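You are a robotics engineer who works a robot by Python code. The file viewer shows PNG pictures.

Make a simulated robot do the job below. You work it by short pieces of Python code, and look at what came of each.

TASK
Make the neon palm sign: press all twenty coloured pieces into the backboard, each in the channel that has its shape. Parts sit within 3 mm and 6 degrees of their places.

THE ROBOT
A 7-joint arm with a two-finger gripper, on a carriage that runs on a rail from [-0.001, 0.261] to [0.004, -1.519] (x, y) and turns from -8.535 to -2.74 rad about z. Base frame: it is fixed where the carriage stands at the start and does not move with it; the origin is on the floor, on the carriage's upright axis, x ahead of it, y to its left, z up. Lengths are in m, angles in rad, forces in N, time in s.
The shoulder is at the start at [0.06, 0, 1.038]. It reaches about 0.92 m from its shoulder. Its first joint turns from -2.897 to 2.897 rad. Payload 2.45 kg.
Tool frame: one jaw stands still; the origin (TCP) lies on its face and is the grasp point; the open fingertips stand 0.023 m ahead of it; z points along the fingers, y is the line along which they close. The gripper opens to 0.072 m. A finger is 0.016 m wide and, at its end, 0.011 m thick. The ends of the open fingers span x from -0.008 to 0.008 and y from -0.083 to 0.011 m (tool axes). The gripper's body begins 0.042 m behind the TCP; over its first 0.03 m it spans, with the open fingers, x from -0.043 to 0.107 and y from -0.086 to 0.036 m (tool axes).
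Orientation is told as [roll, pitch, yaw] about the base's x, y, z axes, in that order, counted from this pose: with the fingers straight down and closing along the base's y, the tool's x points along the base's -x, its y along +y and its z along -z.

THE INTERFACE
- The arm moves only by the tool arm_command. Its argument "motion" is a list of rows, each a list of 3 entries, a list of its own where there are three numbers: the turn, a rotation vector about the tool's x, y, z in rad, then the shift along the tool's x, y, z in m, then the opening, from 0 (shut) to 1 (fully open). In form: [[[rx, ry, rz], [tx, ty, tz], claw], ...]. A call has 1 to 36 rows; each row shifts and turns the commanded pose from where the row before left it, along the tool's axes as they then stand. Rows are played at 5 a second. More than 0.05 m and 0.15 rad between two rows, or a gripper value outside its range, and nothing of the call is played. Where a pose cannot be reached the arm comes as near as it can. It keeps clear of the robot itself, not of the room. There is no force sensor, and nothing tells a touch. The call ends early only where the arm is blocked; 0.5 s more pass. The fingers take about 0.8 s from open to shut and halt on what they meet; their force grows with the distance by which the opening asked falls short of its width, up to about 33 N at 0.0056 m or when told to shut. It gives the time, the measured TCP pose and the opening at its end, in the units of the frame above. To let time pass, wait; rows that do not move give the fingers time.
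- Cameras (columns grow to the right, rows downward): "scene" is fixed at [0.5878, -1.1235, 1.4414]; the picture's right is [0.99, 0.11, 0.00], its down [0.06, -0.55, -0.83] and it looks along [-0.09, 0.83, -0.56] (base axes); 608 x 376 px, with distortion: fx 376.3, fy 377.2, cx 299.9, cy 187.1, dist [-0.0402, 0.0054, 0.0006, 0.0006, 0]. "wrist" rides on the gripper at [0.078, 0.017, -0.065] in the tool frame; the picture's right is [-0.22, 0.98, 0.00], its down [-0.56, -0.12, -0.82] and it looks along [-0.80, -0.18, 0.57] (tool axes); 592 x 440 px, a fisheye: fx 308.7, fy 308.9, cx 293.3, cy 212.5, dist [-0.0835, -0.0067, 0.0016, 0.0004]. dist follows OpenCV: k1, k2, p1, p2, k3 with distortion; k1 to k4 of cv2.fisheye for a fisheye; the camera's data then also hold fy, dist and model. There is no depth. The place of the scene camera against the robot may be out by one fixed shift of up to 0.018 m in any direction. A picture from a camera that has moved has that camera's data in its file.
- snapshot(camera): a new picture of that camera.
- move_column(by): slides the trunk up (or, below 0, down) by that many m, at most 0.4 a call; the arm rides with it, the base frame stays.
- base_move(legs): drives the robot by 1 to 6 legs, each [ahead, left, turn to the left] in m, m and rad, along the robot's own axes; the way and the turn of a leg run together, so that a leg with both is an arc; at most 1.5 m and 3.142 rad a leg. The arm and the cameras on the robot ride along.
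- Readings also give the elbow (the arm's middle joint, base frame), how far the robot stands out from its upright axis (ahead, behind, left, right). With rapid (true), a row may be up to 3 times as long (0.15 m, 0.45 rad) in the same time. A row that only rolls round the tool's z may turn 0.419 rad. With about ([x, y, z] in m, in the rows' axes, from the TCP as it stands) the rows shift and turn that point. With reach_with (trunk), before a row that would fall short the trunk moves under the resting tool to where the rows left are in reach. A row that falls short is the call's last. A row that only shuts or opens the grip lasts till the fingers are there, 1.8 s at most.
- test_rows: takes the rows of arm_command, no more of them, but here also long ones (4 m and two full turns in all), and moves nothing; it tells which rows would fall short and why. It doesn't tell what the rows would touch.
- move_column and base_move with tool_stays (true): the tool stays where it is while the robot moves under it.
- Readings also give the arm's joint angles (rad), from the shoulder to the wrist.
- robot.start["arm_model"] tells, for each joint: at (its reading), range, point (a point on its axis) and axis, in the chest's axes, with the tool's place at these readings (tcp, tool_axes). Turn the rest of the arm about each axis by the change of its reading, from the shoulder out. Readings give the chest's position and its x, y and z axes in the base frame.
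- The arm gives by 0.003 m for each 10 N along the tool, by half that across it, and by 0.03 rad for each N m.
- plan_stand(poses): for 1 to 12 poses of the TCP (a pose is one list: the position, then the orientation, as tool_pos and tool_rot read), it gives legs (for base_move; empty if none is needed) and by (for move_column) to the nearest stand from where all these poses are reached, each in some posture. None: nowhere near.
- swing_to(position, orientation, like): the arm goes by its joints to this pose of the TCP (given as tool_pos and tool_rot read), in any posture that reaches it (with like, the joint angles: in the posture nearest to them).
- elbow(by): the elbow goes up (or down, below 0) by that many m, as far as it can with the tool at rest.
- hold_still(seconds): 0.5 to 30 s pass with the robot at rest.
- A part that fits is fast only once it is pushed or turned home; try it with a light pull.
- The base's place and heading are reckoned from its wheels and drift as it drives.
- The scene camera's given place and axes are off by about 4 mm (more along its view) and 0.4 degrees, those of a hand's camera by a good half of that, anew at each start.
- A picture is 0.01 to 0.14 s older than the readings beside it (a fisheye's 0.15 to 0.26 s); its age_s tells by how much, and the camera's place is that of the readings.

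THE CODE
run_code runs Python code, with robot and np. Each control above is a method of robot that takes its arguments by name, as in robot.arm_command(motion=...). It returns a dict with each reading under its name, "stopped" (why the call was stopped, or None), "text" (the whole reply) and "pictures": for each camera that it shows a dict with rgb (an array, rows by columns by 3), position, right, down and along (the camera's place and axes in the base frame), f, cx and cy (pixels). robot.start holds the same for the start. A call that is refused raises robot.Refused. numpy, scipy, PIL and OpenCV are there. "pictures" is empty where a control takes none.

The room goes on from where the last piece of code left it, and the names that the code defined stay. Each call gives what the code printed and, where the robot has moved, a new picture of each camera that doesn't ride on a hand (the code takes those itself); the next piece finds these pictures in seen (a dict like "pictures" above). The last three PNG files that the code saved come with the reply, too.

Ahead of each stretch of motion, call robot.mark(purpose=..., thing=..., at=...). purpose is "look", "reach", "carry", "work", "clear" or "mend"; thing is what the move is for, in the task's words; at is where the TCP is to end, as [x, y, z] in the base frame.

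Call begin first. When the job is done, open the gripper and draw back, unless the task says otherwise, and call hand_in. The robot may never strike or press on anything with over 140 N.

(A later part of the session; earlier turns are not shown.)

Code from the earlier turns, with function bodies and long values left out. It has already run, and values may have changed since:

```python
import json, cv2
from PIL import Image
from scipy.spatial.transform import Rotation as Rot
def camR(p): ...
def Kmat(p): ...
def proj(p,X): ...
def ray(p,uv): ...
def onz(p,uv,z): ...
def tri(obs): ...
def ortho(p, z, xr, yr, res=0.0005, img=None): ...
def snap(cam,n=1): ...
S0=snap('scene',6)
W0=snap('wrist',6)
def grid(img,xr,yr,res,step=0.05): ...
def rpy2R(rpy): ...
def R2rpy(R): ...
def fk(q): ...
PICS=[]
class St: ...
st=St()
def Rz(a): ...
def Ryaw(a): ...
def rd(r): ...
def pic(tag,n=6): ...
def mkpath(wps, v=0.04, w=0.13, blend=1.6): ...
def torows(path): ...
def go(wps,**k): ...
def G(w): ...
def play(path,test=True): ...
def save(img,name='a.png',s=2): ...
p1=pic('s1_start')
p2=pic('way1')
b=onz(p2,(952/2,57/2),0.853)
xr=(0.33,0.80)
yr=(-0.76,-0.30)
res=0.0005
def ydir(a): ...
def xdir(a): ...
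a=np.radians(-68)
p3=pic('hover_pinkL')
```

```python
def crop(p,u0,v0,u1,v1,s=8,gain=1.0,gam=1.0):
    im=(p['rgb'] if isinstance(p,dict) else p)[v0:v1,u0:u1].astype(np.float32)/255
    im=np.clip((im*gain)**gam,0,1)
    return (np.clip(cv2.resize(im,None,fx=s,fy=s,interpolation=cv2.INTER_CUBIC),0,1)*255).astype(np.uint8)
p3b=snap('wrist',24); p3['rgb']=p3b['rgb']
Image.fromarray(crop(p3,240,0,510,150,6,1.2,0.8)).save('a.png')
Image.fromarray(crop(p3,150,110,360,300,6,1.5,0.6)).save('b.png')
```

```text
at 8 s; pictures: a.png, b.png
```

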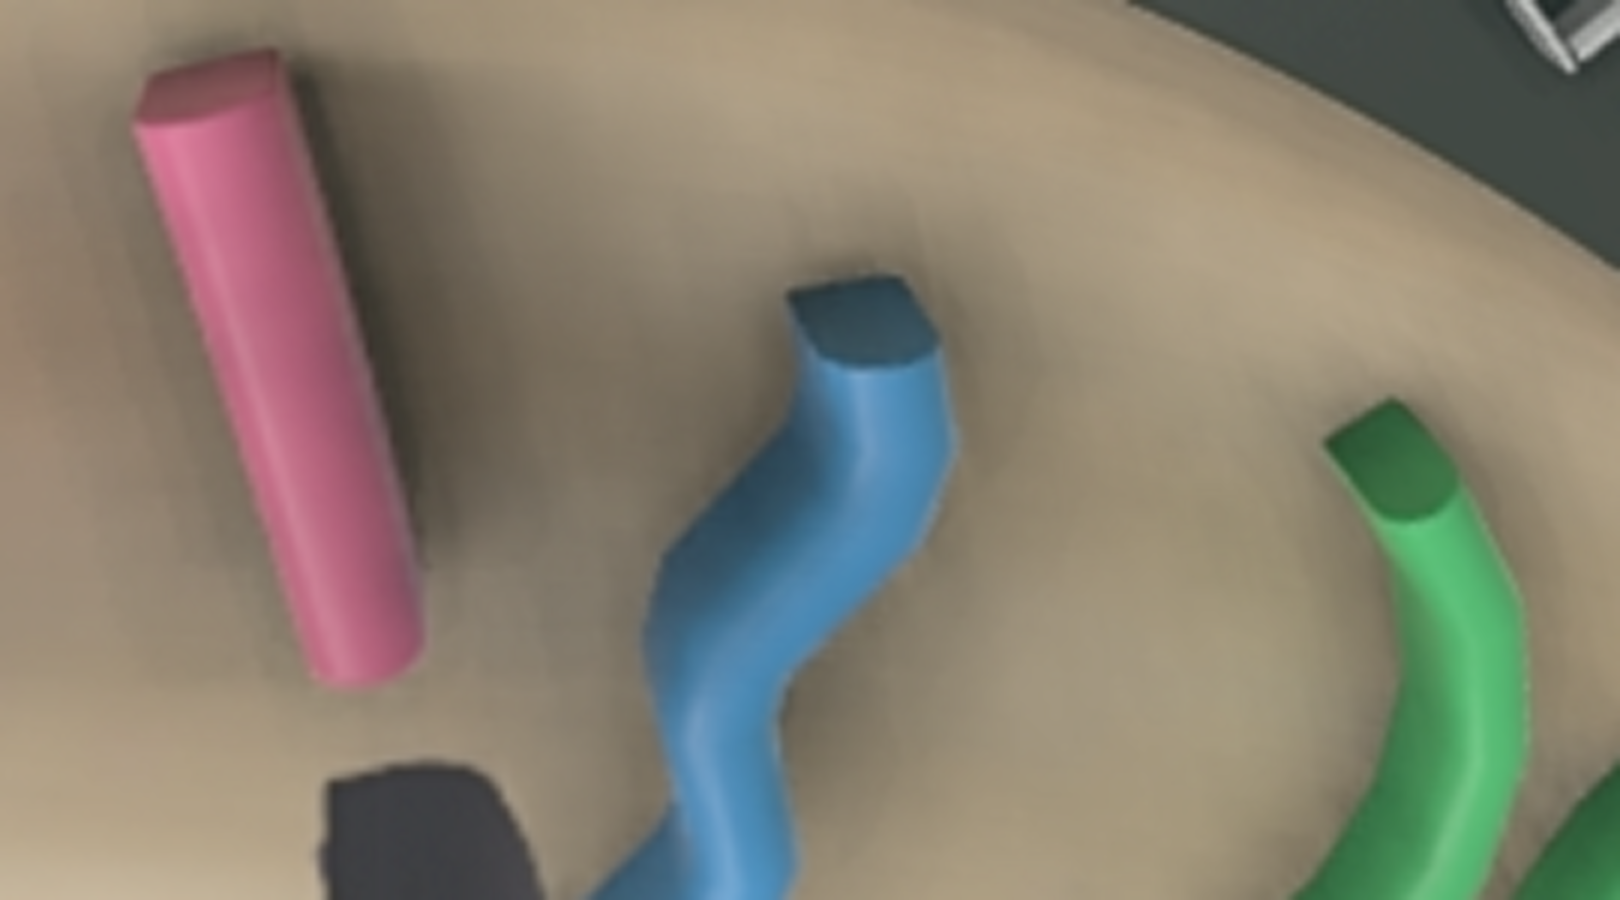

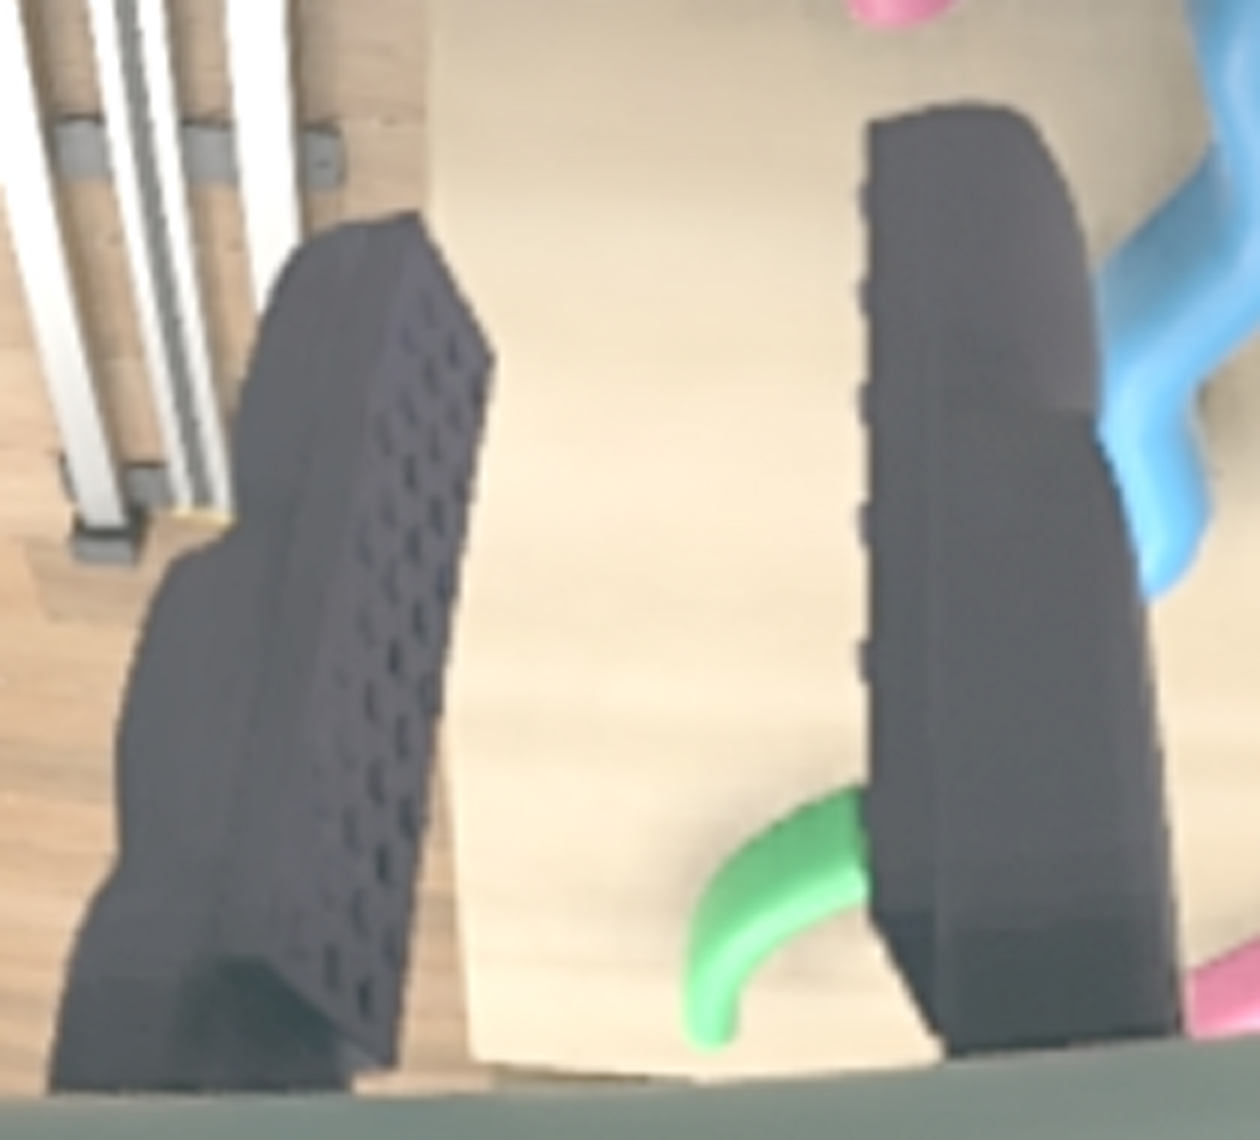

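```python
print(p3['rgb'][60,268:304].T)
print(p3['rgb'][160,288:300].T)
Image.fromarray(crop(p2,520,60,592,220,8,1.5,0.8)).save('a.png')
Image.fromarray(crop(W0,330,100,480,200,10,1.4,0.8)).save('b.png')
import multiprocessing; print(multiprocessing.cpu_count())
try:
    import numba; print('numba')
except Exception as e: print(e)
```

```text
[[ 87  88  87  87  86  86  91 113 130 138 143 148 155 156 151 147 145 143
  141 138 134 131 128 123 120 115 111 107 102  96  94  90  80  60  43  37]
 [ 75  76  75  75  74  72  68  74  73  69  70  76  85  87  81  75  72  70
   68  65  63  62  60  58  57  55  53  52  52  51  56  59  57  45  35  33]
 [ 62  63  63  62  61  61  62  76  84  87  90  96 104 105  99  95  93  91
   89  86  83  82  79  77  75  72  70  67  65  63  65  65  60  45  32  28]]
[[155 155 156 152 135  77  44  34  35  36  36  36]
 [139 139 140 137 123  70  41  34  36  37  36  36]
 [113 113 115 115 109  65  41  36  39  39  39  39]]
2
No module named 'numba'
at 8 s; pictures: a.png, b.png
```

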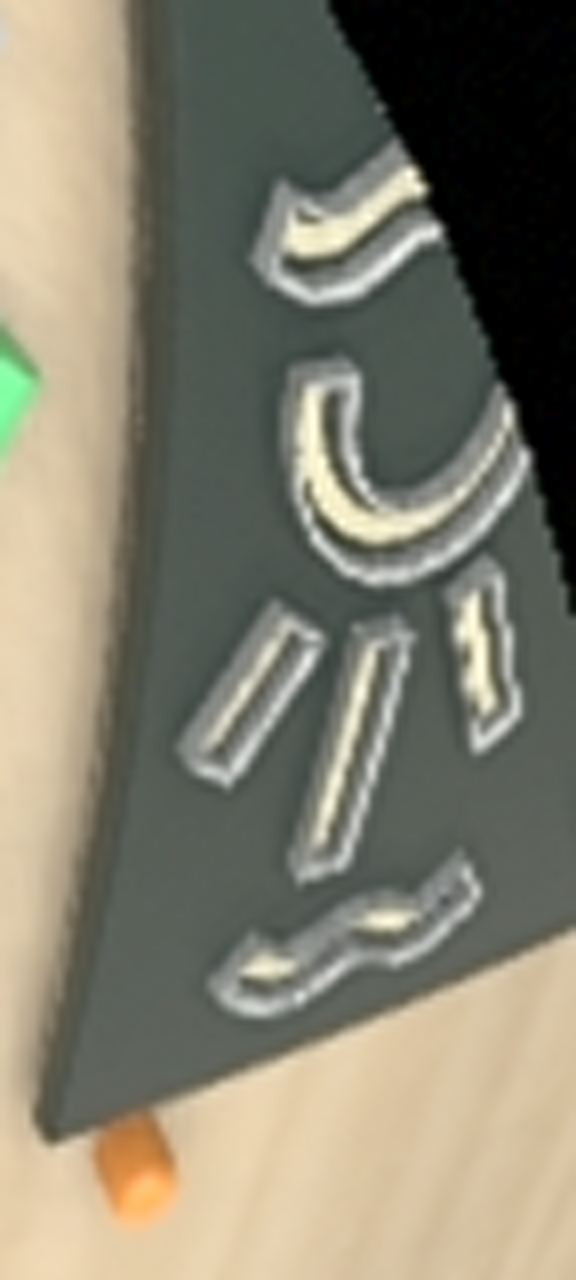

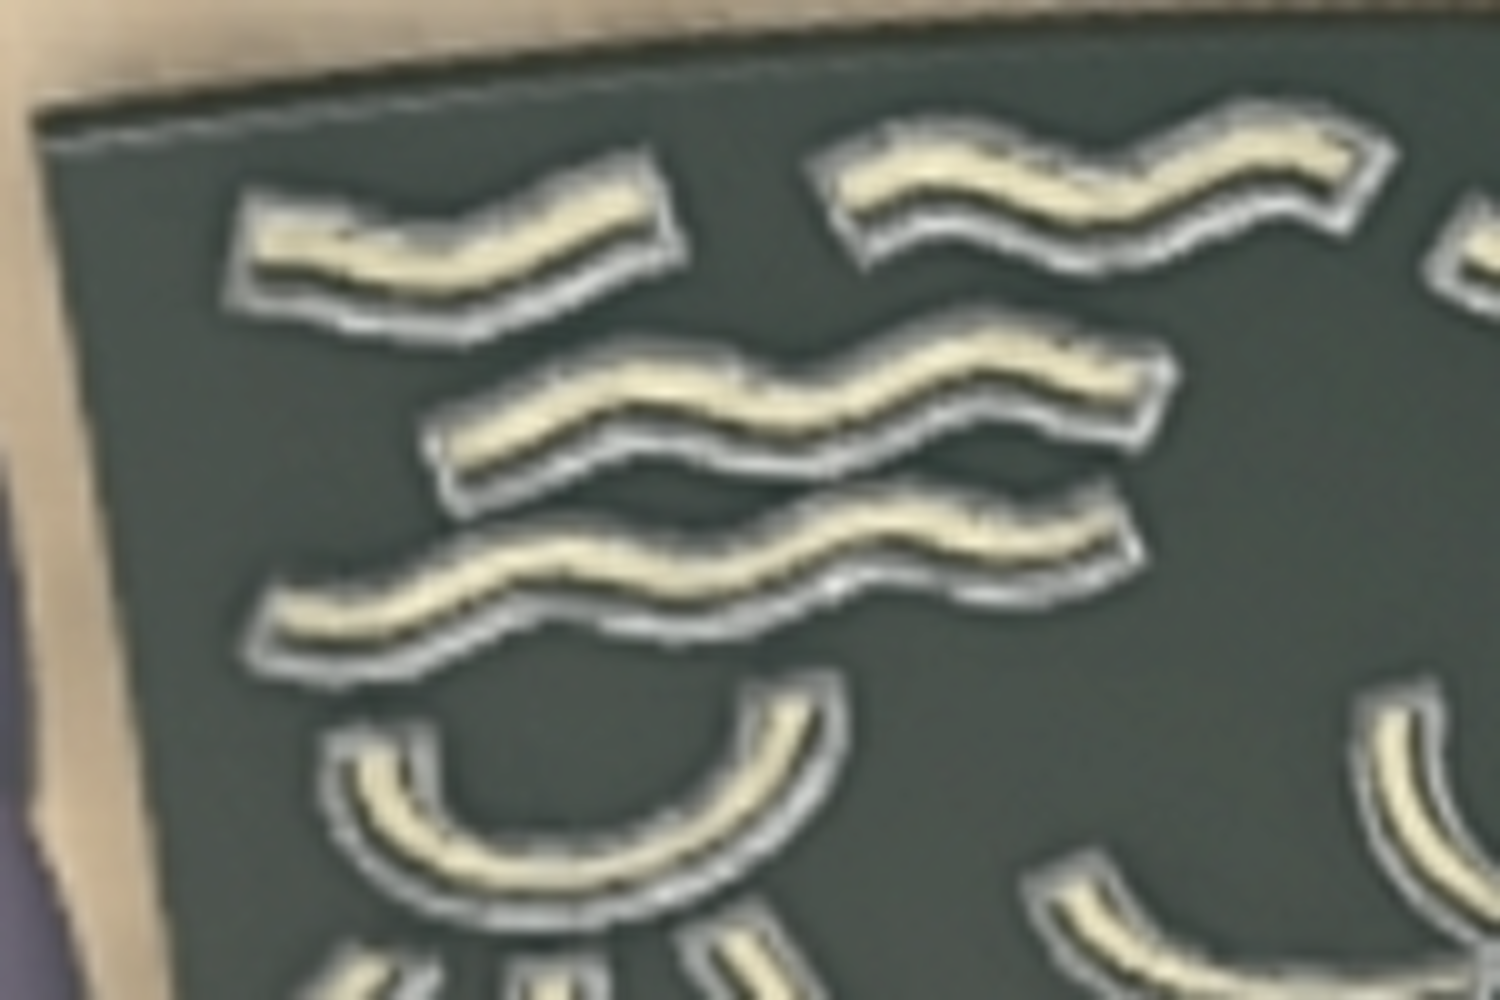

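```python
src=r'''
import numpy as np, cv2
from scipy.spatial.transform import Rotation as Rot
from scipy.spatial import cKDTree
from scipy import ndimage as ndi
import scipy.sparse as sp
V={}      # parameter blocks
PRI={}    # priors: key -> (mean, sigma)
KIND={}   # shape name -> kind
def setp(k,v,sig=None,mean=None):
    V[k]=np.array(v,float).ravel().copy()
    if sig is not None: PRI[k]=(V[k].copy() if mean is None else np.array(mean,float),np.ones(len(V[k]))*np.array(sig,float))
def rv(v): return cv2.Rodrigues(np.asarray(v,float))[0]
def rz(a): c,s=np.cos(a),np.sin(a); return np.array([[c,-s,0],[s,c,0],[0,0,1.]])
_U=np.linspace(-1,1,81)
def cline(name,u):
    # u in [-1,1]; centre line (n,2), tangent (n,2) in the shape's frame
    k=KIND[name]; q=V['sh_'+name]; u=np.asarray(u,float)
    if k=='line': return np.c_[u*q[0]/2,0*u],np.c_[1+0*u,0*u]
    if k=='arc':
        f=lambda t: q[1]*t+q[2]*t**2+q[3]*(t**3-t)+q[4]*(t**4-t**2)
        m=f((_U[1:]+_U[:-1])/2); P=np.vstack([[0,0],np.cumsum(np.c_[np.cos(m),np.sin(m)],0)])*q[0]/80; P-=P[40]
        th=f(u); return np.c_[np.interp(u,_U,P[:,0]),np.interp(u,_U,P[:,1])],np.c_[np.cos(th),np.sin(th)]
    if k=='wave':
        x=u*q[0]/2; ph=2*np.pi*x/q[2]+q[3]; y=q[1]*np.sin(ph); d=q[1]*np.cos(ph)*2*np.pi/q[2]
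        # the ends are cut square to the last chord
        e=np.clip((np.abs(u)*q[0]/2-(q[0]/2-0.005))/0.005,0,1)
        th=np.arctan(d)+e*np.where(u<0,q[4],q[5])
        return np.c_[x,y],np.c_[np.cos(th),np.sin(th)]
def slen(name):
    if KIND[name]=='dot': return 2*V['sh_'+name][0]
    c,_=cline(name,_U); return np.linalg.norm(np.diff(c,axis=0),axis=1).sum()
def sweep(name,u,lat,z,ext=0.):
    if KIND[name]=='dot':   # u is the angle over pi, lat the offset from the rim's middle
        r=lat; return np.c_[r*np.cos(np.pi*u),r*np.sin(np.pi*u),z+0*u]
    c,t=cline(name,u); n=np.c_[-t[:,1],t[:,0]]
    return np.c_[c+n*np.reshape(lat,(-1,1))+t*np.reshape(ext,(-1,1)),z+0*u]
def section(name,v):
    # v in [-2,2]: +-2 bottom corners, +-1 shoulders, 0 top
    W,Hs,H=V['sec']; a=np.abs(v); ph=np.minimum(a,1)*np.pi/2
    if KIND[name]=='dot': _,Hs,H=V['sh_'+name]; W=2*V['sh_'+name][0]
    return np.sign(v)*W/2*np.sin(ph), np.where(a<=1,Hs+(H-Hs)*np.cos(ph),Hs*(2-a))
def piece_pts(name,uvk):
    lat,z=section(name,uvk[:,1]); return sweep(name,uvk[:,0],lat*uvk[:,2],z)
TC={}
def toolpose(p):
    d=V['v%d'%p['idx']]; R=rv(d[3:])@p['tR']; t=p['tp']+d[:3]
    s=V['stand%d'%p['stand']]; Q=rz(s[2]); c=np.array([0.55,-0.15,0])
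    return Q@R, Q@(t-c)+c+np.array([s[0],s[1],0])
def camtool():
    h=V['he']; return rv(h[3:])@TC['R'], TC['p']+h[:3]
def campose(p):
    R,t=toolpose(p); Rc,tc=camtool(); return R@Rc, t+R@tc
def pj(p,Xc):
    d=p['dist']; k=V['intr']; r=np.hypot(Xc[:,0],Xc[:,1]); th=np.arctan2(r,Xc[:,2]); t2=th*th
    s=th*(1+t2*(d[0]+k[3]+t2*(d[1]+t2*(d[2]+t2*d[3]))))/np.maximum(r,1e-12)*(1+k[0])
    return np.c_[p['f']*Xc[:,0]*s+p['cx']+k[1],p['fy']*Xc[:,1]*s+p['cy']+k[2]]
def pw(p,X): R,t=campose(p); return pj(p,(X-t)@R)
def pt(p,X): R,t=camtool(); return pj(p,(X-t)@R)
def asview(p):
    R,t=campose(p); q=dict(p); k=V['intr']
    q.update(position=t,right=R[:,0],down=R[:,1],along=R[:,2],f=p['f']*(1+k[0]),fy=p['fy']*(1+k[0]),cx=p['cx']+k[1],cy=p['cy']+k[2],dist=p['dist']+np.array([k[3],0,0,0])); return q
def vdeps(p): return ['v%d'%p['idx'],'stand%d'%p['stand'],'he','intr']
def place2(X,q,z): return X@rz(q[2]).T+np.array([q[0],q[1],z])
F=np.diag([-1.,1,-1])
def piece_proj(p,name,where):
    # where: 'tab' on the table, 'hand' between the fingers, 'in' over its channel
    base=['sh_'+name,'sec']
    if where=='tab': return (lambda X: pw(p,place2(X,V['tab_'+name],V['ztab'][0]))), base+['tab_'+name,'ztab']+vdeps(p)
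    if where.startswith('hand'):
        key=where+'_'+name
        return (lambda X: pt(p,(X@rv(V[key][3:]).T+V[key][:3])@F)), base+[key,'he','intr']
    if where.startswith('in'):
        key=where+'_'+name
        return (lambda X: pw(p,place2(X@rv(V[key][3:]).T+V[key][:3],V['ch_'+name],V['zb'][0]))), base+[key,'ch_'+name,'zb']+vdeps(p)
def rings(name):
    n=49 if KIND[name]=='dot' else max(int(slen(name)/0.0015),12)
    us=np.linspace(-1,1,n); vs=np.r_[-2,-1.75,-1.5,-1.25,np.linspace(-1,1,17),1.25,1.5,1.75,2]
    return us,vs
def raster(polys,S=4,shape=(440,592)):
    allp=np.vstack(polys); lo=np.floor(np.maximum(allp.min(0)-6,[-20,-20])).astype(int); hi=np.ceil(np.minimum(allp.max(0)+6,[shape[1]+20,shape[0]+20])).astype(int)
    if (hi-lo<4).any(): return None,None
    m=np.zeros(((hi[1]-lo[1])*S,(hi[0]-lo[0])*S),np.uint8)
    for q in polys: cv2.fillConvexPoly(m,cv2.convexHull(np.round((q-lo)*S*16).astype(np.int32)),1,8,4)
    return m,lo
def piece_polys(p,name,where):
    f,_=piece_proj(p,name,where); us,vs=rings(name)
    g=np.array([[u,v,1] for u in us for v in vs]); uv=f(piece_pts(name,g)).reshape(len(us),len(vs),2)
    return [uv[i:i+2].reshape(-1,2) for i in range(len(us)-1)],g,uv.reshape(-1,2)
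def fullmask(polys,grow=0):
    m=np.zeros((440,592),np.uint8)
    for q in polys: cv2.fillConvexPoly(m,cv2.convexHull(np.round(np.clip(q,-2000,2000)*16).astype(np.int32)),1,8,4)
    return cv2.dilate(m,cv2.getStructuringElement(cv2.MORPH_ELLIPSE,(2*grow+1,2*grow+1))) if grow else m
def finger_polys(p):
    out=[]; w=p['w']
    for y0,sg in ((0,1),(-w,-1)):
        for za,zb,ta,tb in ((0.0232,0.018,0.009,0.0112),(0.018,0.005,0.0112,0.012),(0.005,-0.01,0.0135,0.014),(-0.01,-0.045,0.0145,0.0145)):
            out.append(pt(p,np.array([[x,y0+sg*k*t,z] for x in (-0.0082,0.0082) for z,t in ((za,ta),(zb,tb)) for k in (0,1)])))
    return out
_yy,_xx=np.mgrid[:440,:592]
STATIC=((np.hypot(_xx-293.3,_yy-212.5)>296)|(_xx<2)|(_yy<2)|(_xx>589)|((_yy>277+np.clip((380-_xx)/150,0,1)*11)&(_xx>58)&(_xx<420))|(_yy>400)).astype(np.uint8)
def gripmask(p,grow=2): return np.maximum(fullmask(finger_polys(p),grow),STATIC)
def samp(img,uv):
    sh=uv.shape[:-1]; m=uv.reshape(-1,2)
    return np.stack([ndi.map_coordinates(img[...,c],[m[:,1],m[:,0]],order=1,mode='nearest') for c in range(img.shape[2])],-1).reshape(sh+(img.shape[2],))
def look(m,uv):
    i=np.round(uv).astype(int); ok=(i[...,0]>=0)&(i[...,0]<592)&(i[...,1]>=0)&(i[...,1]<440)
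    return np.where(ok,m[np.clip(i[...,1],0,439),np.clip(i[...,0],0,591)],1)
def colscore(rgb,col):
    r,g,b=[rgb[...,i] for i in range(3)]; s=r+g+b+30
    if col=='green': return (g-np.maximum(r,b))/s/0.13
    if col=='blue': return (b-r+0.04*s)/s/0.22
    if col=='pink': return (r+b-2*g+0.0*s)/s/0.22
    if col=='orange': return ((r-b)/s-0.10)/0.24
    if col=='yellow': return ((r+g-2*b)/s-0.15)/0.36
    if col=='white': return np.minimum((0.105-(r-b)/s)/0.075,(s-200)/120)
COL={}
def piece_edges(p,name,where,R=3.0,occ=None,step=2.0):
    f,deps=piece_proj(p,name,where); polys,g,uv=piece_polys(p,name,where)
    if KIND[name]!='dot':
        vv=np.r_[np.linspace(-2,-1,13),np.linspace(-1,1,33),np.linspace(1,2,13)]
        ex=np.array([[u,v,1] for u in (-1,1) for v in vv]+[[u,2,k] for u in (-1,1) for k in np.linspace(-1,1,25)])
        g=np.vstack([g,ex]); uv=np.vstack([uv,f(piece_pts(name,ex))])
    S=4; m,lo=raster(polys,S)
    if m is None or m.sum()==0: return None
    cs,_=cv2.findContours(m,cv2.RETR_LIST,cv2.CHAIN_APPROX_NONE); c=max(cs,key=len)[:,0].astype(float)
    if len(c)<40: return None
    cm=ndi.gaussian_filter1d(c,3.,axis=0,mode='wrap'); t=np.roll(cm,-1,0)-np.roll(cm,1,0); t/=np.linalg.norm(t,axis=1)[:,None]+1e-9
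    n=np.c_[t[:,1],-t[:,0]]; tst=np.round(cm+3*n).astype(int)
    if m[np.clip(tst[:,1],0,m.shape[0]-1),np.clip(tst[:,0],0,m.shape[1]-1)].mean()>0.5: n=-n
    straight=(np.roll(t,5,0)*np.roll(t,-5,0)).sum(1)>0.85
    sel=np.arange(0,len(c),int(step*S)); sel=sel[straight[sel]]; c=c[sel]/S+lo; n=n[sel]; t=t[sel]
    if len(c)==0: return None
    _,ii=cKDTree(uv).query(c,k=12); d=uv[ii]-c[:,None]
    sc=(d*n[:,None]).sum(2)-0.05*(d*t[:,None]).sum(2)**2; best=ii[np.arange(len(c)),sc.argmax(1)]
    best,k=np.unique(best,return_index=True); n=n[k]; t=t[k]; P=uv[best]; g=g[best]
    ts=np.arange(-R-3,R+3.01,0.25); pts=P[:,None]+n[:,None]*ts[None,:,None]
    img=p['rgb'].astype(np.float32); prof=(samp(img,pts+0.5*t[:,None])+samp(img,pts-0.5*t[:,None]))/2
    if occ is None: occ=gripmask(p)
    ok=(look(occ,P)==0); cs_=colscore(prof,COL[name]); E=np.zeros(len(P)); oc=look(occ,pts)
    for i in np.where(ok)[0]:
        s=cs_[i]; cr=np.where((s[:-1]>=0.5)&(s[1:]<0.5))[0]; cr=cr[(cr>=10)&(cr<len(ts)-11)]
        if len(cr)==0: ok[i]=False; continue
        j=cr[np.abs(ts[cr]).argmin()]
        if oc[i,j-6:j+7].any() or s[j-8]<0.6 or s[j+8]>0.4: ok[i]=False; continue
        e=j+0.5
        for _ in range(2):
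            jj=int(np.clip(round(e),7,len(ts)-8)); a=prof[i,jj-6]; b=prof[i,jj+6]; dd=a-b
            gm=dd.mean(); dd=dd-0.7*gm
            al=(prof[i,jj-6:jj+7]-b)@dd/((a-b)@dd+1e-9); e=jj-6+np.clip(al,0,1).sum()-0.5
        if np.linalg.norm(a-b)<14: ok[i]=False
        E[i]=ts[0]+0.25*e
    if ok.sum()<5: return None
    g=g[ok]; n=n[ok]; M=P[ok]+n*E[ok,None]
    return dict(view=p['idx'],name=name,where=where,deps=deps+['bias'],M=M,n=n,g=g,sig=0.35,
        res=lambda: ((f(piece_pts(name,g))-M)*n).sum(1)+V['bias'][0])
def solve(sets,free,iters=4,c=1.5,verbose=False,cov=False):
    sets=[s for s in sets if s is not None]; free=[k for k in dict.fromkeys(free)]
    off={}; N=0
    for k in free: off[k]=N; N+=len(V[k])
    for it in range(iters):
        A=np.zeros((N,N)); b=np.zeros(N); tot=[]
        for s in sets:
            ks=[k for k in dict.fromkeys(s['deps']) if k in off]
            if not ks: continue
            r=s['res'](); J=[]; idx=[]
            for k in ks:
                for i in range(len(V[k])):
                    if k in PRI and PRI[k][1][i]<1e-8: continue
                    o=V[k][i]; V[k][i]=o+1e-6; J.append((s['res']()-r)/1e-6); V[k][i]=o; idx.append(off[k]+i)
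            J=np.array(J); w=s.get('wt',1.)/s['sig']**2/(1+(r/(c*s['sig']))**2)
            A[np.ix_(idx,idx)]+=(J*w)@J.T; b[idx]+=(J*w)@r; tot.append(r)
        for k in free:
            if k in PRI:
                m,sg=PRI[k]; sg=np.maximum(sg,1e-8); i=off[k]+np.arange(len(m)); A[i,i]+=1/sg**2; b[i]+=(V[k]-m)/sg**2
        d=np.sqrt(np.diag(A))+1e-9; An=A/d/d[:,None]+1e-10*np.eye(N); dx=-np.linalg.solve(An,b/d)/d
        for k in free: V[k]+=dx[off[k]:off[k]+len(V[k])]
        if verbose: r=np.concatenate(tot); print('it',it,'n',len(r),'mad',np.round(np.median(np.abs(r))*1.48,3))
    C=np.linalg.inv(An)/d/d[:,None]; sd=np.sqrt(np.diag(C))
    return {k:sd[off[k]:off[k]+len(V[k])] for k in free}
'''
open('vis.py','w').write(src)
import importlib, sys; sys.path.insert(0,'.')
import vis; importlib.reload(vis); from vis import *
TC['p']=np.array([0.078,0.0168,-0.0643]); TC['R']=Rot.from_matrix(np.array([p['mR'].T@camR(p) for p in PICS])).mean().as_matrix()
def addview(p,sp_=0.0007,sr=0.002):
    Rc=camR(p)@TC['R'].T; p['tR']=Rot.from_matrix(np.array([Rc,Rc,p['mR']])).mean().as_matrix()
    p['tp']=(2*(p['position']-p['tR']@TC['p'])+p['mp'])/3
    setp('v%d'%p['idx'],np.zeros(6),[sp_]*3+[sr]*3)
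for p in PICS: addview(p)
setp('he',np.zeros(6),[0.003]*3+[0.005]*3); setp('intr',np.zeros(4),[0.001,0.3,0.3,0.001]); setp('bias',[0],0.15)
setp('stand0',np.zeros(3),[0.01,0.01,0.01]); setp('stand1',np.zeros(3),1e-9)
setp('sec',[0.012,0.012,0.016],0.003); setp('ztab',[0.846],0.01)
print(TC)
print(pt(p3,np.array([[0.008,0,0.023],[0.008,-0.03,0.023],[-0.008,-0.03,0.023]])), 'seen', np.array([[868,122],[416,210],[495,355]])/6+[150,110]-0.5+1/12)
```

```text
{'p': array([ 0.078 ,  0.0168, -0.0643]), 'R': array([[-2.17710979e-01, -5.58511344e-01, -8.00416772e-01],
       [ 9.76013177e-01, -1.24966298e-01, -1.78274236e-01],
       [-4.56937299e-04, -8.20029574e-01,  5.72320966e-01]])}
[[290.01388672 129.01734946]
 [214.98518371 143.99051632]
 [229.44821407 170.5860613 ]] seen [[294.25       129.91666667]
 [218.91666667 144.58333333]
 [232.08333333 168.75      ]]
at 8 s; pictures: none, as the robot has not moved
```

```python
def arc3(a,m,b):
    a,m,b=map(np.array,(a,m,b)); ch=b-a; L=np.linalg.norm(ch); t=ch/L; n=np.array([-t[1],t[0]])
    # circle through three points
    A=np.array([2*(m-a),2*(b-a)]); c=np.linalg.solve(A,[m@m-a@a,b@b-a@a]); R=np.linalg.norm(a-c); sg=np.sign((m-a)@n)
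    mid=c+sg*n*R; half=np.arccos(np.clip((a-c)@(mid-c)/R**2,-1,1))
    return [mid[0],mid[1],np.arctan2(t[1],t[0])],[2*R*half,-sg*half,0,0,0]
def newpiece(name,col,kind,pose,shape):
    KIND[name]=kind; COL[name]=col; setp('tab_'+name,pose,[0.02,0.02,0.3] if kind!='dot' else [0.02,0.02,1e-9])
    setp('sh_'+name,shape,{'line':[0.01],'arc':[0.02,0.3,0.15,0.08,0.03],'wave':[0.02,0.002,0.008,1.5,0.06,0.06],'dot':[0.002,0.002,0.002]}[kind])
newpiece('pinkL','pink','line',[0.395,-0.426,np.radians(-68)],[0.058])
newpiece('pinkM','pink','line',[0.527,-0.682,np.radians(-112)],[0.044])
newpiece('pinkS','pink','line',[0.69,-0.685,np.radians(-108)],[0.032])
newpiece('blueL','blue','wave',[0.450,-0.476,np.radians(-88)],[0.134,0.0045,0.058,np.pi/2+0.4,0,0])
newpiece('gA','green','arc',*arc3((0.508,-0.403),(0.54,-0.455),(0.513,-0.518)))
newpiece('gB','green','arc',*arc3((0.58,-0.425),(0.577,-0.47),(0.607,-0.513)))
newpiece('gC','green','arc',*arc3((0.63,-0.408),(0.646,-0.452),(0.626,-0.508)))
newpiece('gD','green','arc',*arc3((0.436,-0.628),(0.417,-0.668),(0.415,-0.713)))
def overlay(p,sets=(),models=(),box=(0,0,592,300),s=3,gain=1.2,gam=0.8,extra=()):
    u0,v0,u1,v1=box; im=np.ascontiguousarray(crop(p,u0,v0,u1,v1,s,gain,gam))
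    T=lambda uv:(np.asarray(uv)-[u0,v0]+0.5)*s-0.5
    for name,where in models:
        polys,_,_=piece_polys(p,name,where); m=np.zeros(im.shape[:2],np.uint8)
        for q in polys: cv2.fillConvexPoly(m,cv2.convexHull(np.round(np.clip(T(q),-1e4,1e4)*16).astype(np.int32)),1,8,4)
        cv2.drawContours(im,cv2.findContours(m,cv2.RETR_LIST,cv2.CHAIN_APPROX_NONE)[0],-1,(255,255,255),1)
    for uv,col in extra: cv2.polylines(im,[np.round(np.clip(T(uv),-1e4,1e4)*16).astype(np.int32)],False,col,1,cv2.LINE_AA,4)
    for e in sets:
        if e is not None and e['view']==p['idx'] and 'M' in e:
            for q in T(e['M']): cv2.circle(im,(int(round(q[0])),int(round(q[1]))),1,(255,0,0),-1)
    return im
names=['pinkL','pinkM','pinkS','blueL','gA','gB','gC','gD']
def fcorner(p,X,uv,sig=0.6):
    X=np.array(X,float); uv=np.array(uv,float)
    return dict(view=p['idx'],name='finger',deps=['he','intr'],sig=sig,res=lambda:(pt(p,X)-uv).ravel())
FC=[fcorner(p3,[[0.008,0,0.023],[0.008,-0.03,0.023],[-0.008,-0.03,0.023]],np.array([[868,122],[416,210],[495,355]])/6+[150,110]-0.5+1/12)]
solve(FC,['he']); print(V['he'])
Image.fromarray(np.vstack([overlay(p,models=[(n,'tab') for n in names],s=2) for p in (p1,p2,p3)])).save('a.png')
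Image.fromarray(np.hstack([crop(W0,100,145,180,215,10,1.3,0.7),crop(p2,150,135,230,205,10,1.3,0.7)])).save('b.png')
```

```text
[ 7.20429276e-04 -1.37516232e-03  4.28735531e-05  7.90647756e-04
 -2.83757692e-04 -1.38413568e-03]
at 8 s; pictures: a.png, b.png
```

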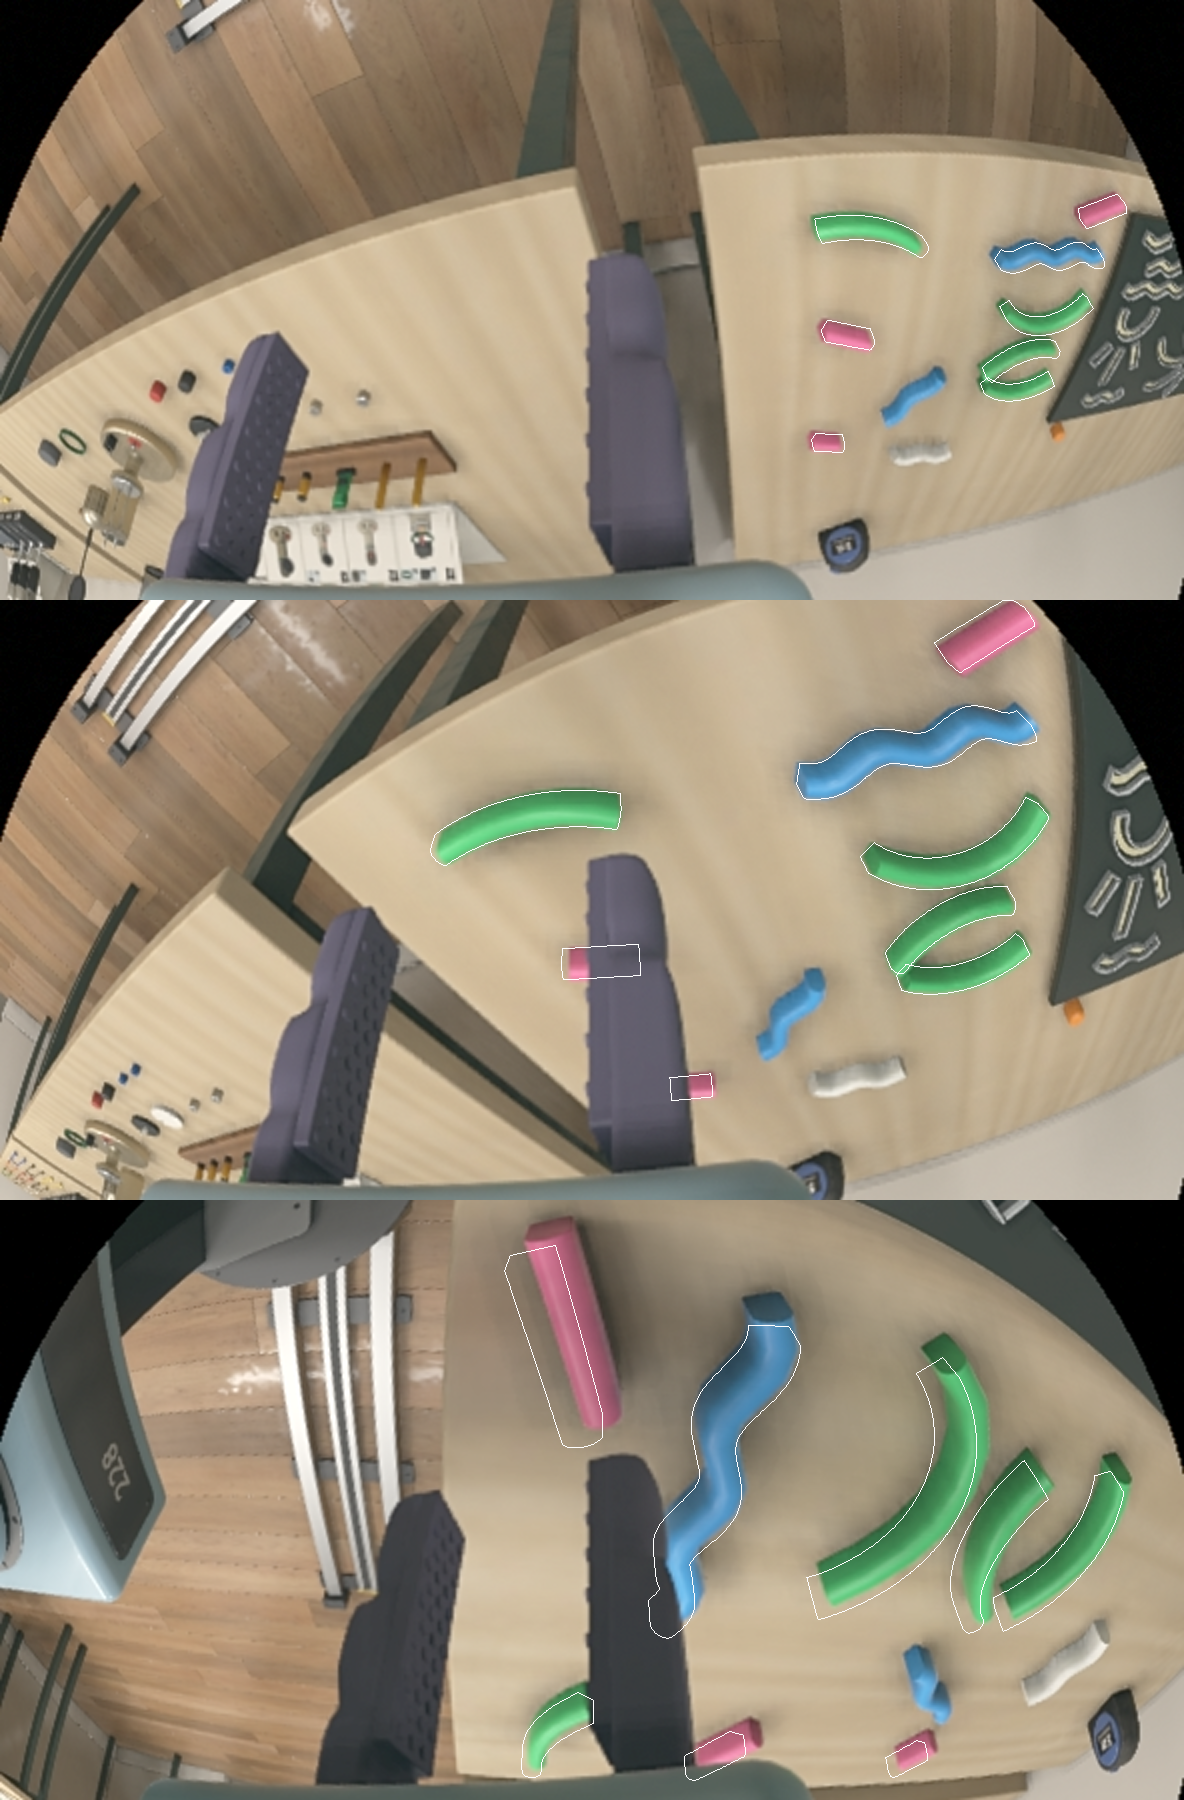

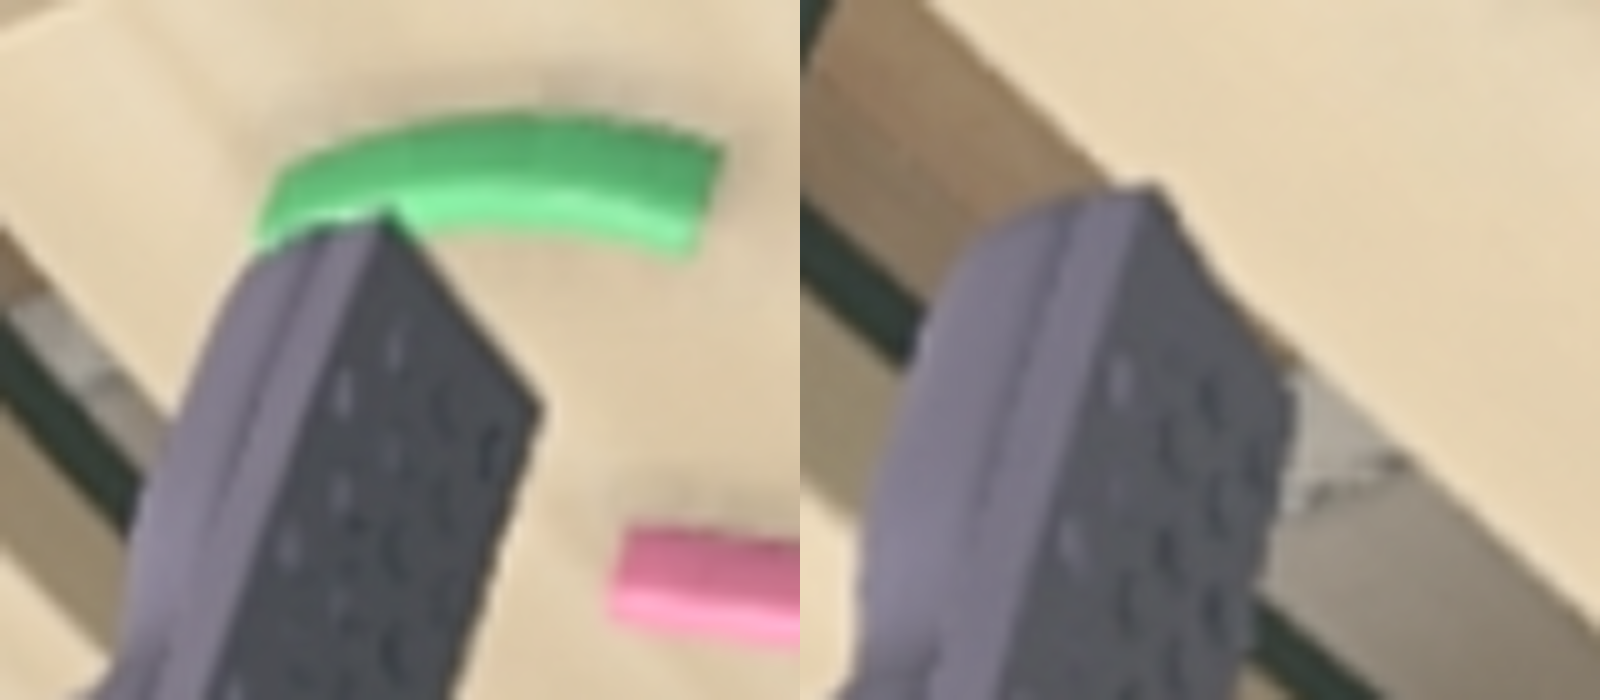

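```python
setp('fing',[0.0078,0.023,0.0],[0.0005,0.0003,0.0003])
def fcorner(p,uv,sig=0.6):
    uv=np.array(uv,float); w=p['w']
    def res():
        a,z,e=V['fing']; return (pt(p,np.array([[a,e,z],[a,-w-e,z],[-a,-w-e,z]]))-uv).ravel()
    return dict(view=p['idx'],name='finger',deps=['he','intr','fing'],sig=sig,res=res)
fx=[294.2,129.8]
FC=[fcorner(p3,[fx,[218.9,144.5],[232.1,168.8]]),fcorner(W0,[fx,[138.5,165.2],[154.1,185.0]]),fcorner(p2,[fx,[185.6,152.7],[199.4,174.0]])]
def report(sets):
    for s in sets:
        if s is not None: r=s['res'](); print((s['view'],s['name'],len(r),round(float(np.mean(r)),2),round(float(np.sqrt(np.mean(r**2))),2)),end=' ')
    print()
for R,sig in [(14,4),(10,3),(6,1.5),(4,0.8),(3,0.4),(2,0.35)]:
    sets=[piece_edges(p,n,'tab',R) for p in (p1,p2,p3) for n in names]
    for s in sets:
        if s: s['sig']=sig; s['wt']=0.4
    free=['ztab']+['tab_'+n for n in names]+(['sh_'+n for n in names]+['sec','he','fing'] if R<14 else [])+(['v1','v2','v3'] if R<6 else [])
    sd=solve(sets+FC,free,3)
    print(R,V['ztab'],V['sec'])
report(sets+FC)
np.set_printoptions(precision=4,suppress=True,linewidth=160)
for k in free: print(k,V[k],sd[k])
Image.fromarray(np.vstack([overlay(p,sets,models=[(n,'tab') for n in names],box=(200,0,592,240),s=3) for p in (p2,p3)])).save('a.png')
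```

```text
14 [0.83969901] [0.012 0.012 0.016]
10 [0.84020567] [0.01154596 0.01454132 0.01882798]
6 [0.84085983] [0.01153881 0.01399771 0.01932882]
4 [0.83956907] [0.01157159 0.01353096 0.01937999]
3 [0.83956495] [0.01160404 0.01342856 0.01939981]
2 [0.83962522] [0.01159586 0.01342203 0.01940242]
(1, 'pinkL', 25, -0.06, 0.12) (1, 'pinkM', 28, -0.02, 0.12) (1, 'pinkS', 17, -0.0, 0.1) (1, 'blueL', 54, 0.08, 0.14) (1, 'gA', 43, -0.01, 0.14) (1, 'gB', 30, -0.13, 0.47) (1, 'gC', 32, -0.0, 0.1) (1, 'gD', 56, -0.03, 0.06) (2, 'pinkL', 39, 0.04, 0.17) (2, 'pinkM', 13, -0.05, 0.1) (2, 'pinkS', 9, 0.0, 0.11) (2, 'blueL', 123, 0.03, 0.12) (2, 'gA', 97, -0.0, 0.16) (2, 'gB', 62, 0.02, 0.11) (2, 'gC', 62, -0.0, 0.16) (2, 'gD', 100, 0.01, 0.11) (3, 'pinkL', 106, -0.04, 0.23) (3, 'pinkM', 17, -0.04, 0.16) (3, 'pinkS', 25, -0.15, 0.23) (3, 'blueL', 131, 0.01, 0.25) (3, 'gA', 152, 0.04, 0.28) (3, 'gB', 87, 0.02, 0.15) (3, 'gC', 91, -0.04, 0.14) (3, 'gD', 38, 0.04, 0.11) (3, 'finger', 6, -0.11, 0.21) (0, 'finger', 6, -0.09, 0.12) (2, 'finger', 6, 0.45, 0.85) 
ztab [0.8396] [0.0008]
tab_pinkL [ 0.3998 -0.4203 -1.176 ] [0.0006 0.0007 0.0029]
tab_pinkM [ 0.5376 -0.6801 -2.019 ] [0.0008 0.0007 0.0135]
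tab_pinkS [ 0.7022 -0.6842 -1.8999] [0.0012 0.0009 0.0414]
tab_blueL [ 0.4533 -0.4723 -1.5157] [0.0006 0.0007 0.0024]
tab_gA [ 0.5469 -0.4524 -1.5505] [0.0008 0.0008 0.0042]
tab_gB [ 0.5874 -0.4712 -1.1973] [0.0008 0.0008 0.0068]
tab_gC [ 0.656  -0.4527 -1.6422] [0.001  0.0009 0.0086]
tab_gD [ 0.4204 -0.6684 -1.788 ] [0.0006 0.0006 0.0062]
sh_pinkL [0.0614] [0.0002]
sh_pinkM [0.0477] [0.0005]
sh_pinkS [0.0337] [0.0006]
sh_blueL [ 0.1397  0.0044  0.0558  1.5456 -0.0106  0.024 ] [0.0004 0.0001 0.0002 0.019  0.032  0.0468]
sh_gA [ 0.1403 -0.9226  0.1916  0.0997 -0.0137] [0.0005 0.017  0.0145 0.029  0.0277]
sh_gB [ 0.1012  0.6012 -0.1201 -0.0403  0.0064] [0.0005 0.0282 0.0263 0.0473 0.0291]
sh_gC [ 0.1139 -0.7098  0.1458  0.0267 -0.0022] [0.0005 0.0328 0.0326 0.0569 0.0295]
sh_gD [ 0.0889  0.4374 -0.0984 -0.0121  0.0009] [0.0004 0.028  0.0259 0.0474 0.0291]
sec [0.0116 0.0134 0.0194] [0.0001 0.0003 0.0001]
he [ 0.0011 -0.0015 -0.0003 -0.0016 -0.005  -0.0031] [0.0005 0.0003 0.0006 0.0013 0.0014 0.0021]
fing [0.0073 0.023  0.0001] [0.0001 0.0003 0.0002]
v1 [-0.0001  0.0001  0.0002  0.0008 -0.0012  0.0003] [0.0006 0.0006 0.0006 0.0014 0.0014 0.0013]
v2 [-0.0004  0.0003 -0.0002  0.0002  0.0003  0.0014] [0.0005 0.0005 0.0005 0.0014 0.0014 0.0013]
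v3 [ 0.0004 -0.0004  0.0001 -0.0002  0.0007 -0.0008] [0.0006 0.0006 0.0005 0.0015 0.0014 0.0013]
at 8 s; pictures: a.png
```

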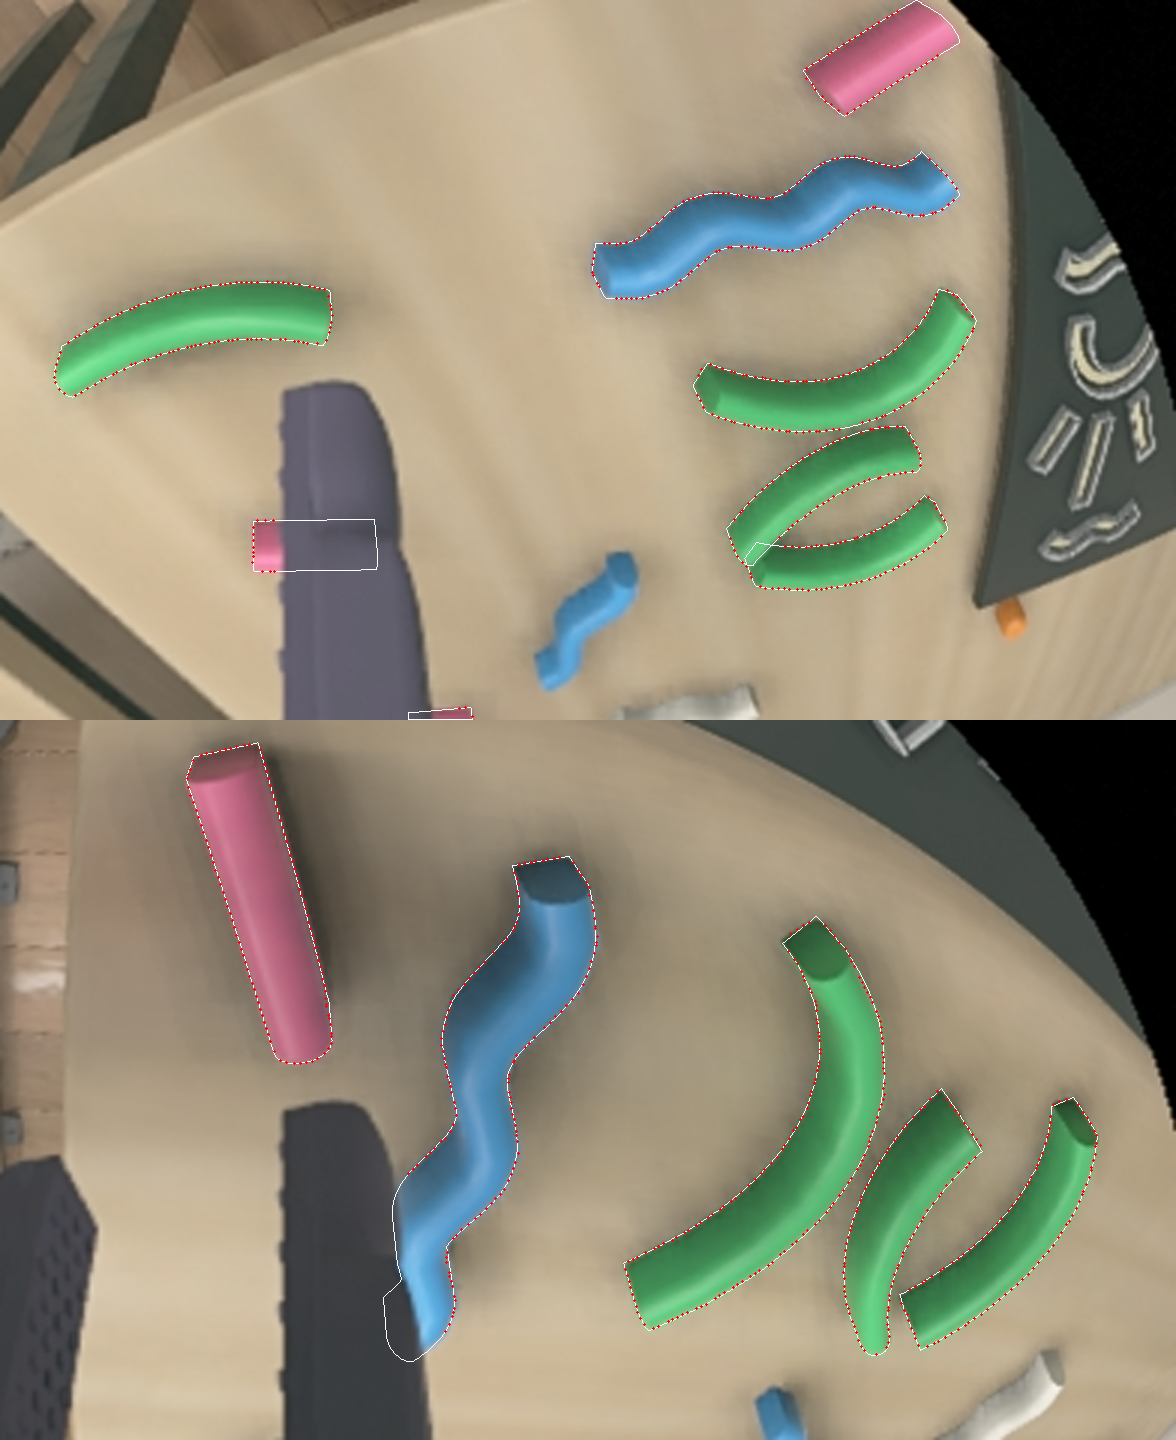

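```python
sd=solve(sets+FC,free+['bias','intr'],4); print(V['bias'],V['sec'],V['ztab'],V['intr'])
def outline(name,pad=0):
    if KIND[name]=='dot':
        u=np.linspace(-1,1,60); return sweep(name,u,V['sh_'+name][0]+pad,0.)
    u=np.linspace(-1,1,241); W=V['sec'][0]/2+pad
    return np.vstack([sweep(name,u,W+0*u,0.),sweep(name,u[::-1],-W+0*u,0.)])
TIP=0.008
def grip_local(name,u0,flip,ang=None):
    # TCP and tool yaw in the piece's frame, and the width between the jaws
    if KIND[name]=='dot': c=np.zeros(2); a=ang
    else:
        c,t=cline(name,np.array([u0])); c=c[0]; a=np.arctan2(t[0,1],t[0,0])+(np.pi if flip else 0)
    O=(outline(name)-np.r_[c,0])@rz(a); k=(np.abs(O[:,0])<0.0075)&(np.abs(O[:,1])<0.015)
    ymax,ymin=O[k,1].max(),O[k,1].min()
    return np.r_[c,TIP+0.023]+ymax*ydir(a),a,ymax-ymin
def wrap(a): return (a+np.pi)%(2*np.pi)-np.pi
def grasp_pose(name,u0,flip,ang=None):
    t,a,w=grip_local(name,u0,flip,ang); q=V['tab_'+name]
    return place2(t[None],q,V['ztab'][0])[0],wrap(a+q[2]),w
def track(p):
    R,t=toolpose(p); return t-p['cp'],Rot.from_matrix(R@p['cR'].T).as_rotvec()
for p in PICS[1:]: print(p['tag'],track(p)[0]*1e3,np.degrees(track(p)[1]))
gp,ga,gw=grasp_pose('pinkL',0,False); print(gp,np.degrees(ga),gw)
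dp,dr=track(p3)
tgt=gp-dp; Rg=Ryaw(ga-dr[2])
path=mkpath([(tgt+0.002*ydir(ga)+[0,0,0.025],Rg,G(0.024),0.025),(tgt+0.002*ydir(ga),Rg,None,0.015)])
play(path)
p4=pic('pregrasp_pinkL'); addview(p4)
s4=[piece_edges(p4,n,'tab',5) for n in names]; solve(s4,['v4'],4)
s4=[piece_edges(p4,n,'tab',2) for n in names]; solve(s4,['v4'],4); report(s4)
print(track(p4)[0]*1e3,np.degrees(track(p4)[1]),(toolpose(p4)[1]-gp)@rz(ga)*1e3)
Image.fromarray(overlay(p4,s4,models=[(n,'tab') for n in names],box=(150,0,592,300),s=3.5,extra=[(cv2.convexHull(q.astype(np.float32))[:,0],(0,255,255)) for q in finger_polys(p4)])).save('a.png')
```

```text
[0.0094] [0.0116 0.0134 0.0194] [0.8396] [-0.0001 -0.0432 -0.0479  0.0001]
s1_start [ 0.3627 -0.2688 -0.9268] [-0.0128 -0.0162  0.0387]
way1 [-2.0435 -0.2768  0.2038] [-0.0149  0.216   0.1055]
hover_pinkL [ 0.8637 -1.3312  0.5794] [-0.2677  0.1883 -0.0202]
[ 0.4051 -0.4181  0.8706] -67.38354142894973 0.011582908783351678
t 9.5 meas [ 0.4066 -0.4181  0.8701] rpy [ -0.17  -0.23 -67.49] w 0.0237 | meas-cmd mm [ 0.5 -2.1  0. ] deg [-0.28  0.07 -0.13] | q [-0.119, 0.557, 0.002, 2.389, -0.084, 0.229, 1.258] chest z 1.0394 stopped None
(4, 'pinkL', 84, 0.07, 0.39) (4, 'pinkS', 27, -0.22, 0.45) (4, 'blueL', 124, 0.06, 0.32) (4, 'gA', 145, 0.01, 0.33) (4, 'gB', 54, 0.06, 0.23) (4, 'gC', 79, -0.11, 0.17) 
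[ 1.4338 -1.7221  1.1443] [-0.2038  0.2192 -0.1274] [0.58   2.3759 0.5649]
at 10 s; pictures: scene, a.png
```

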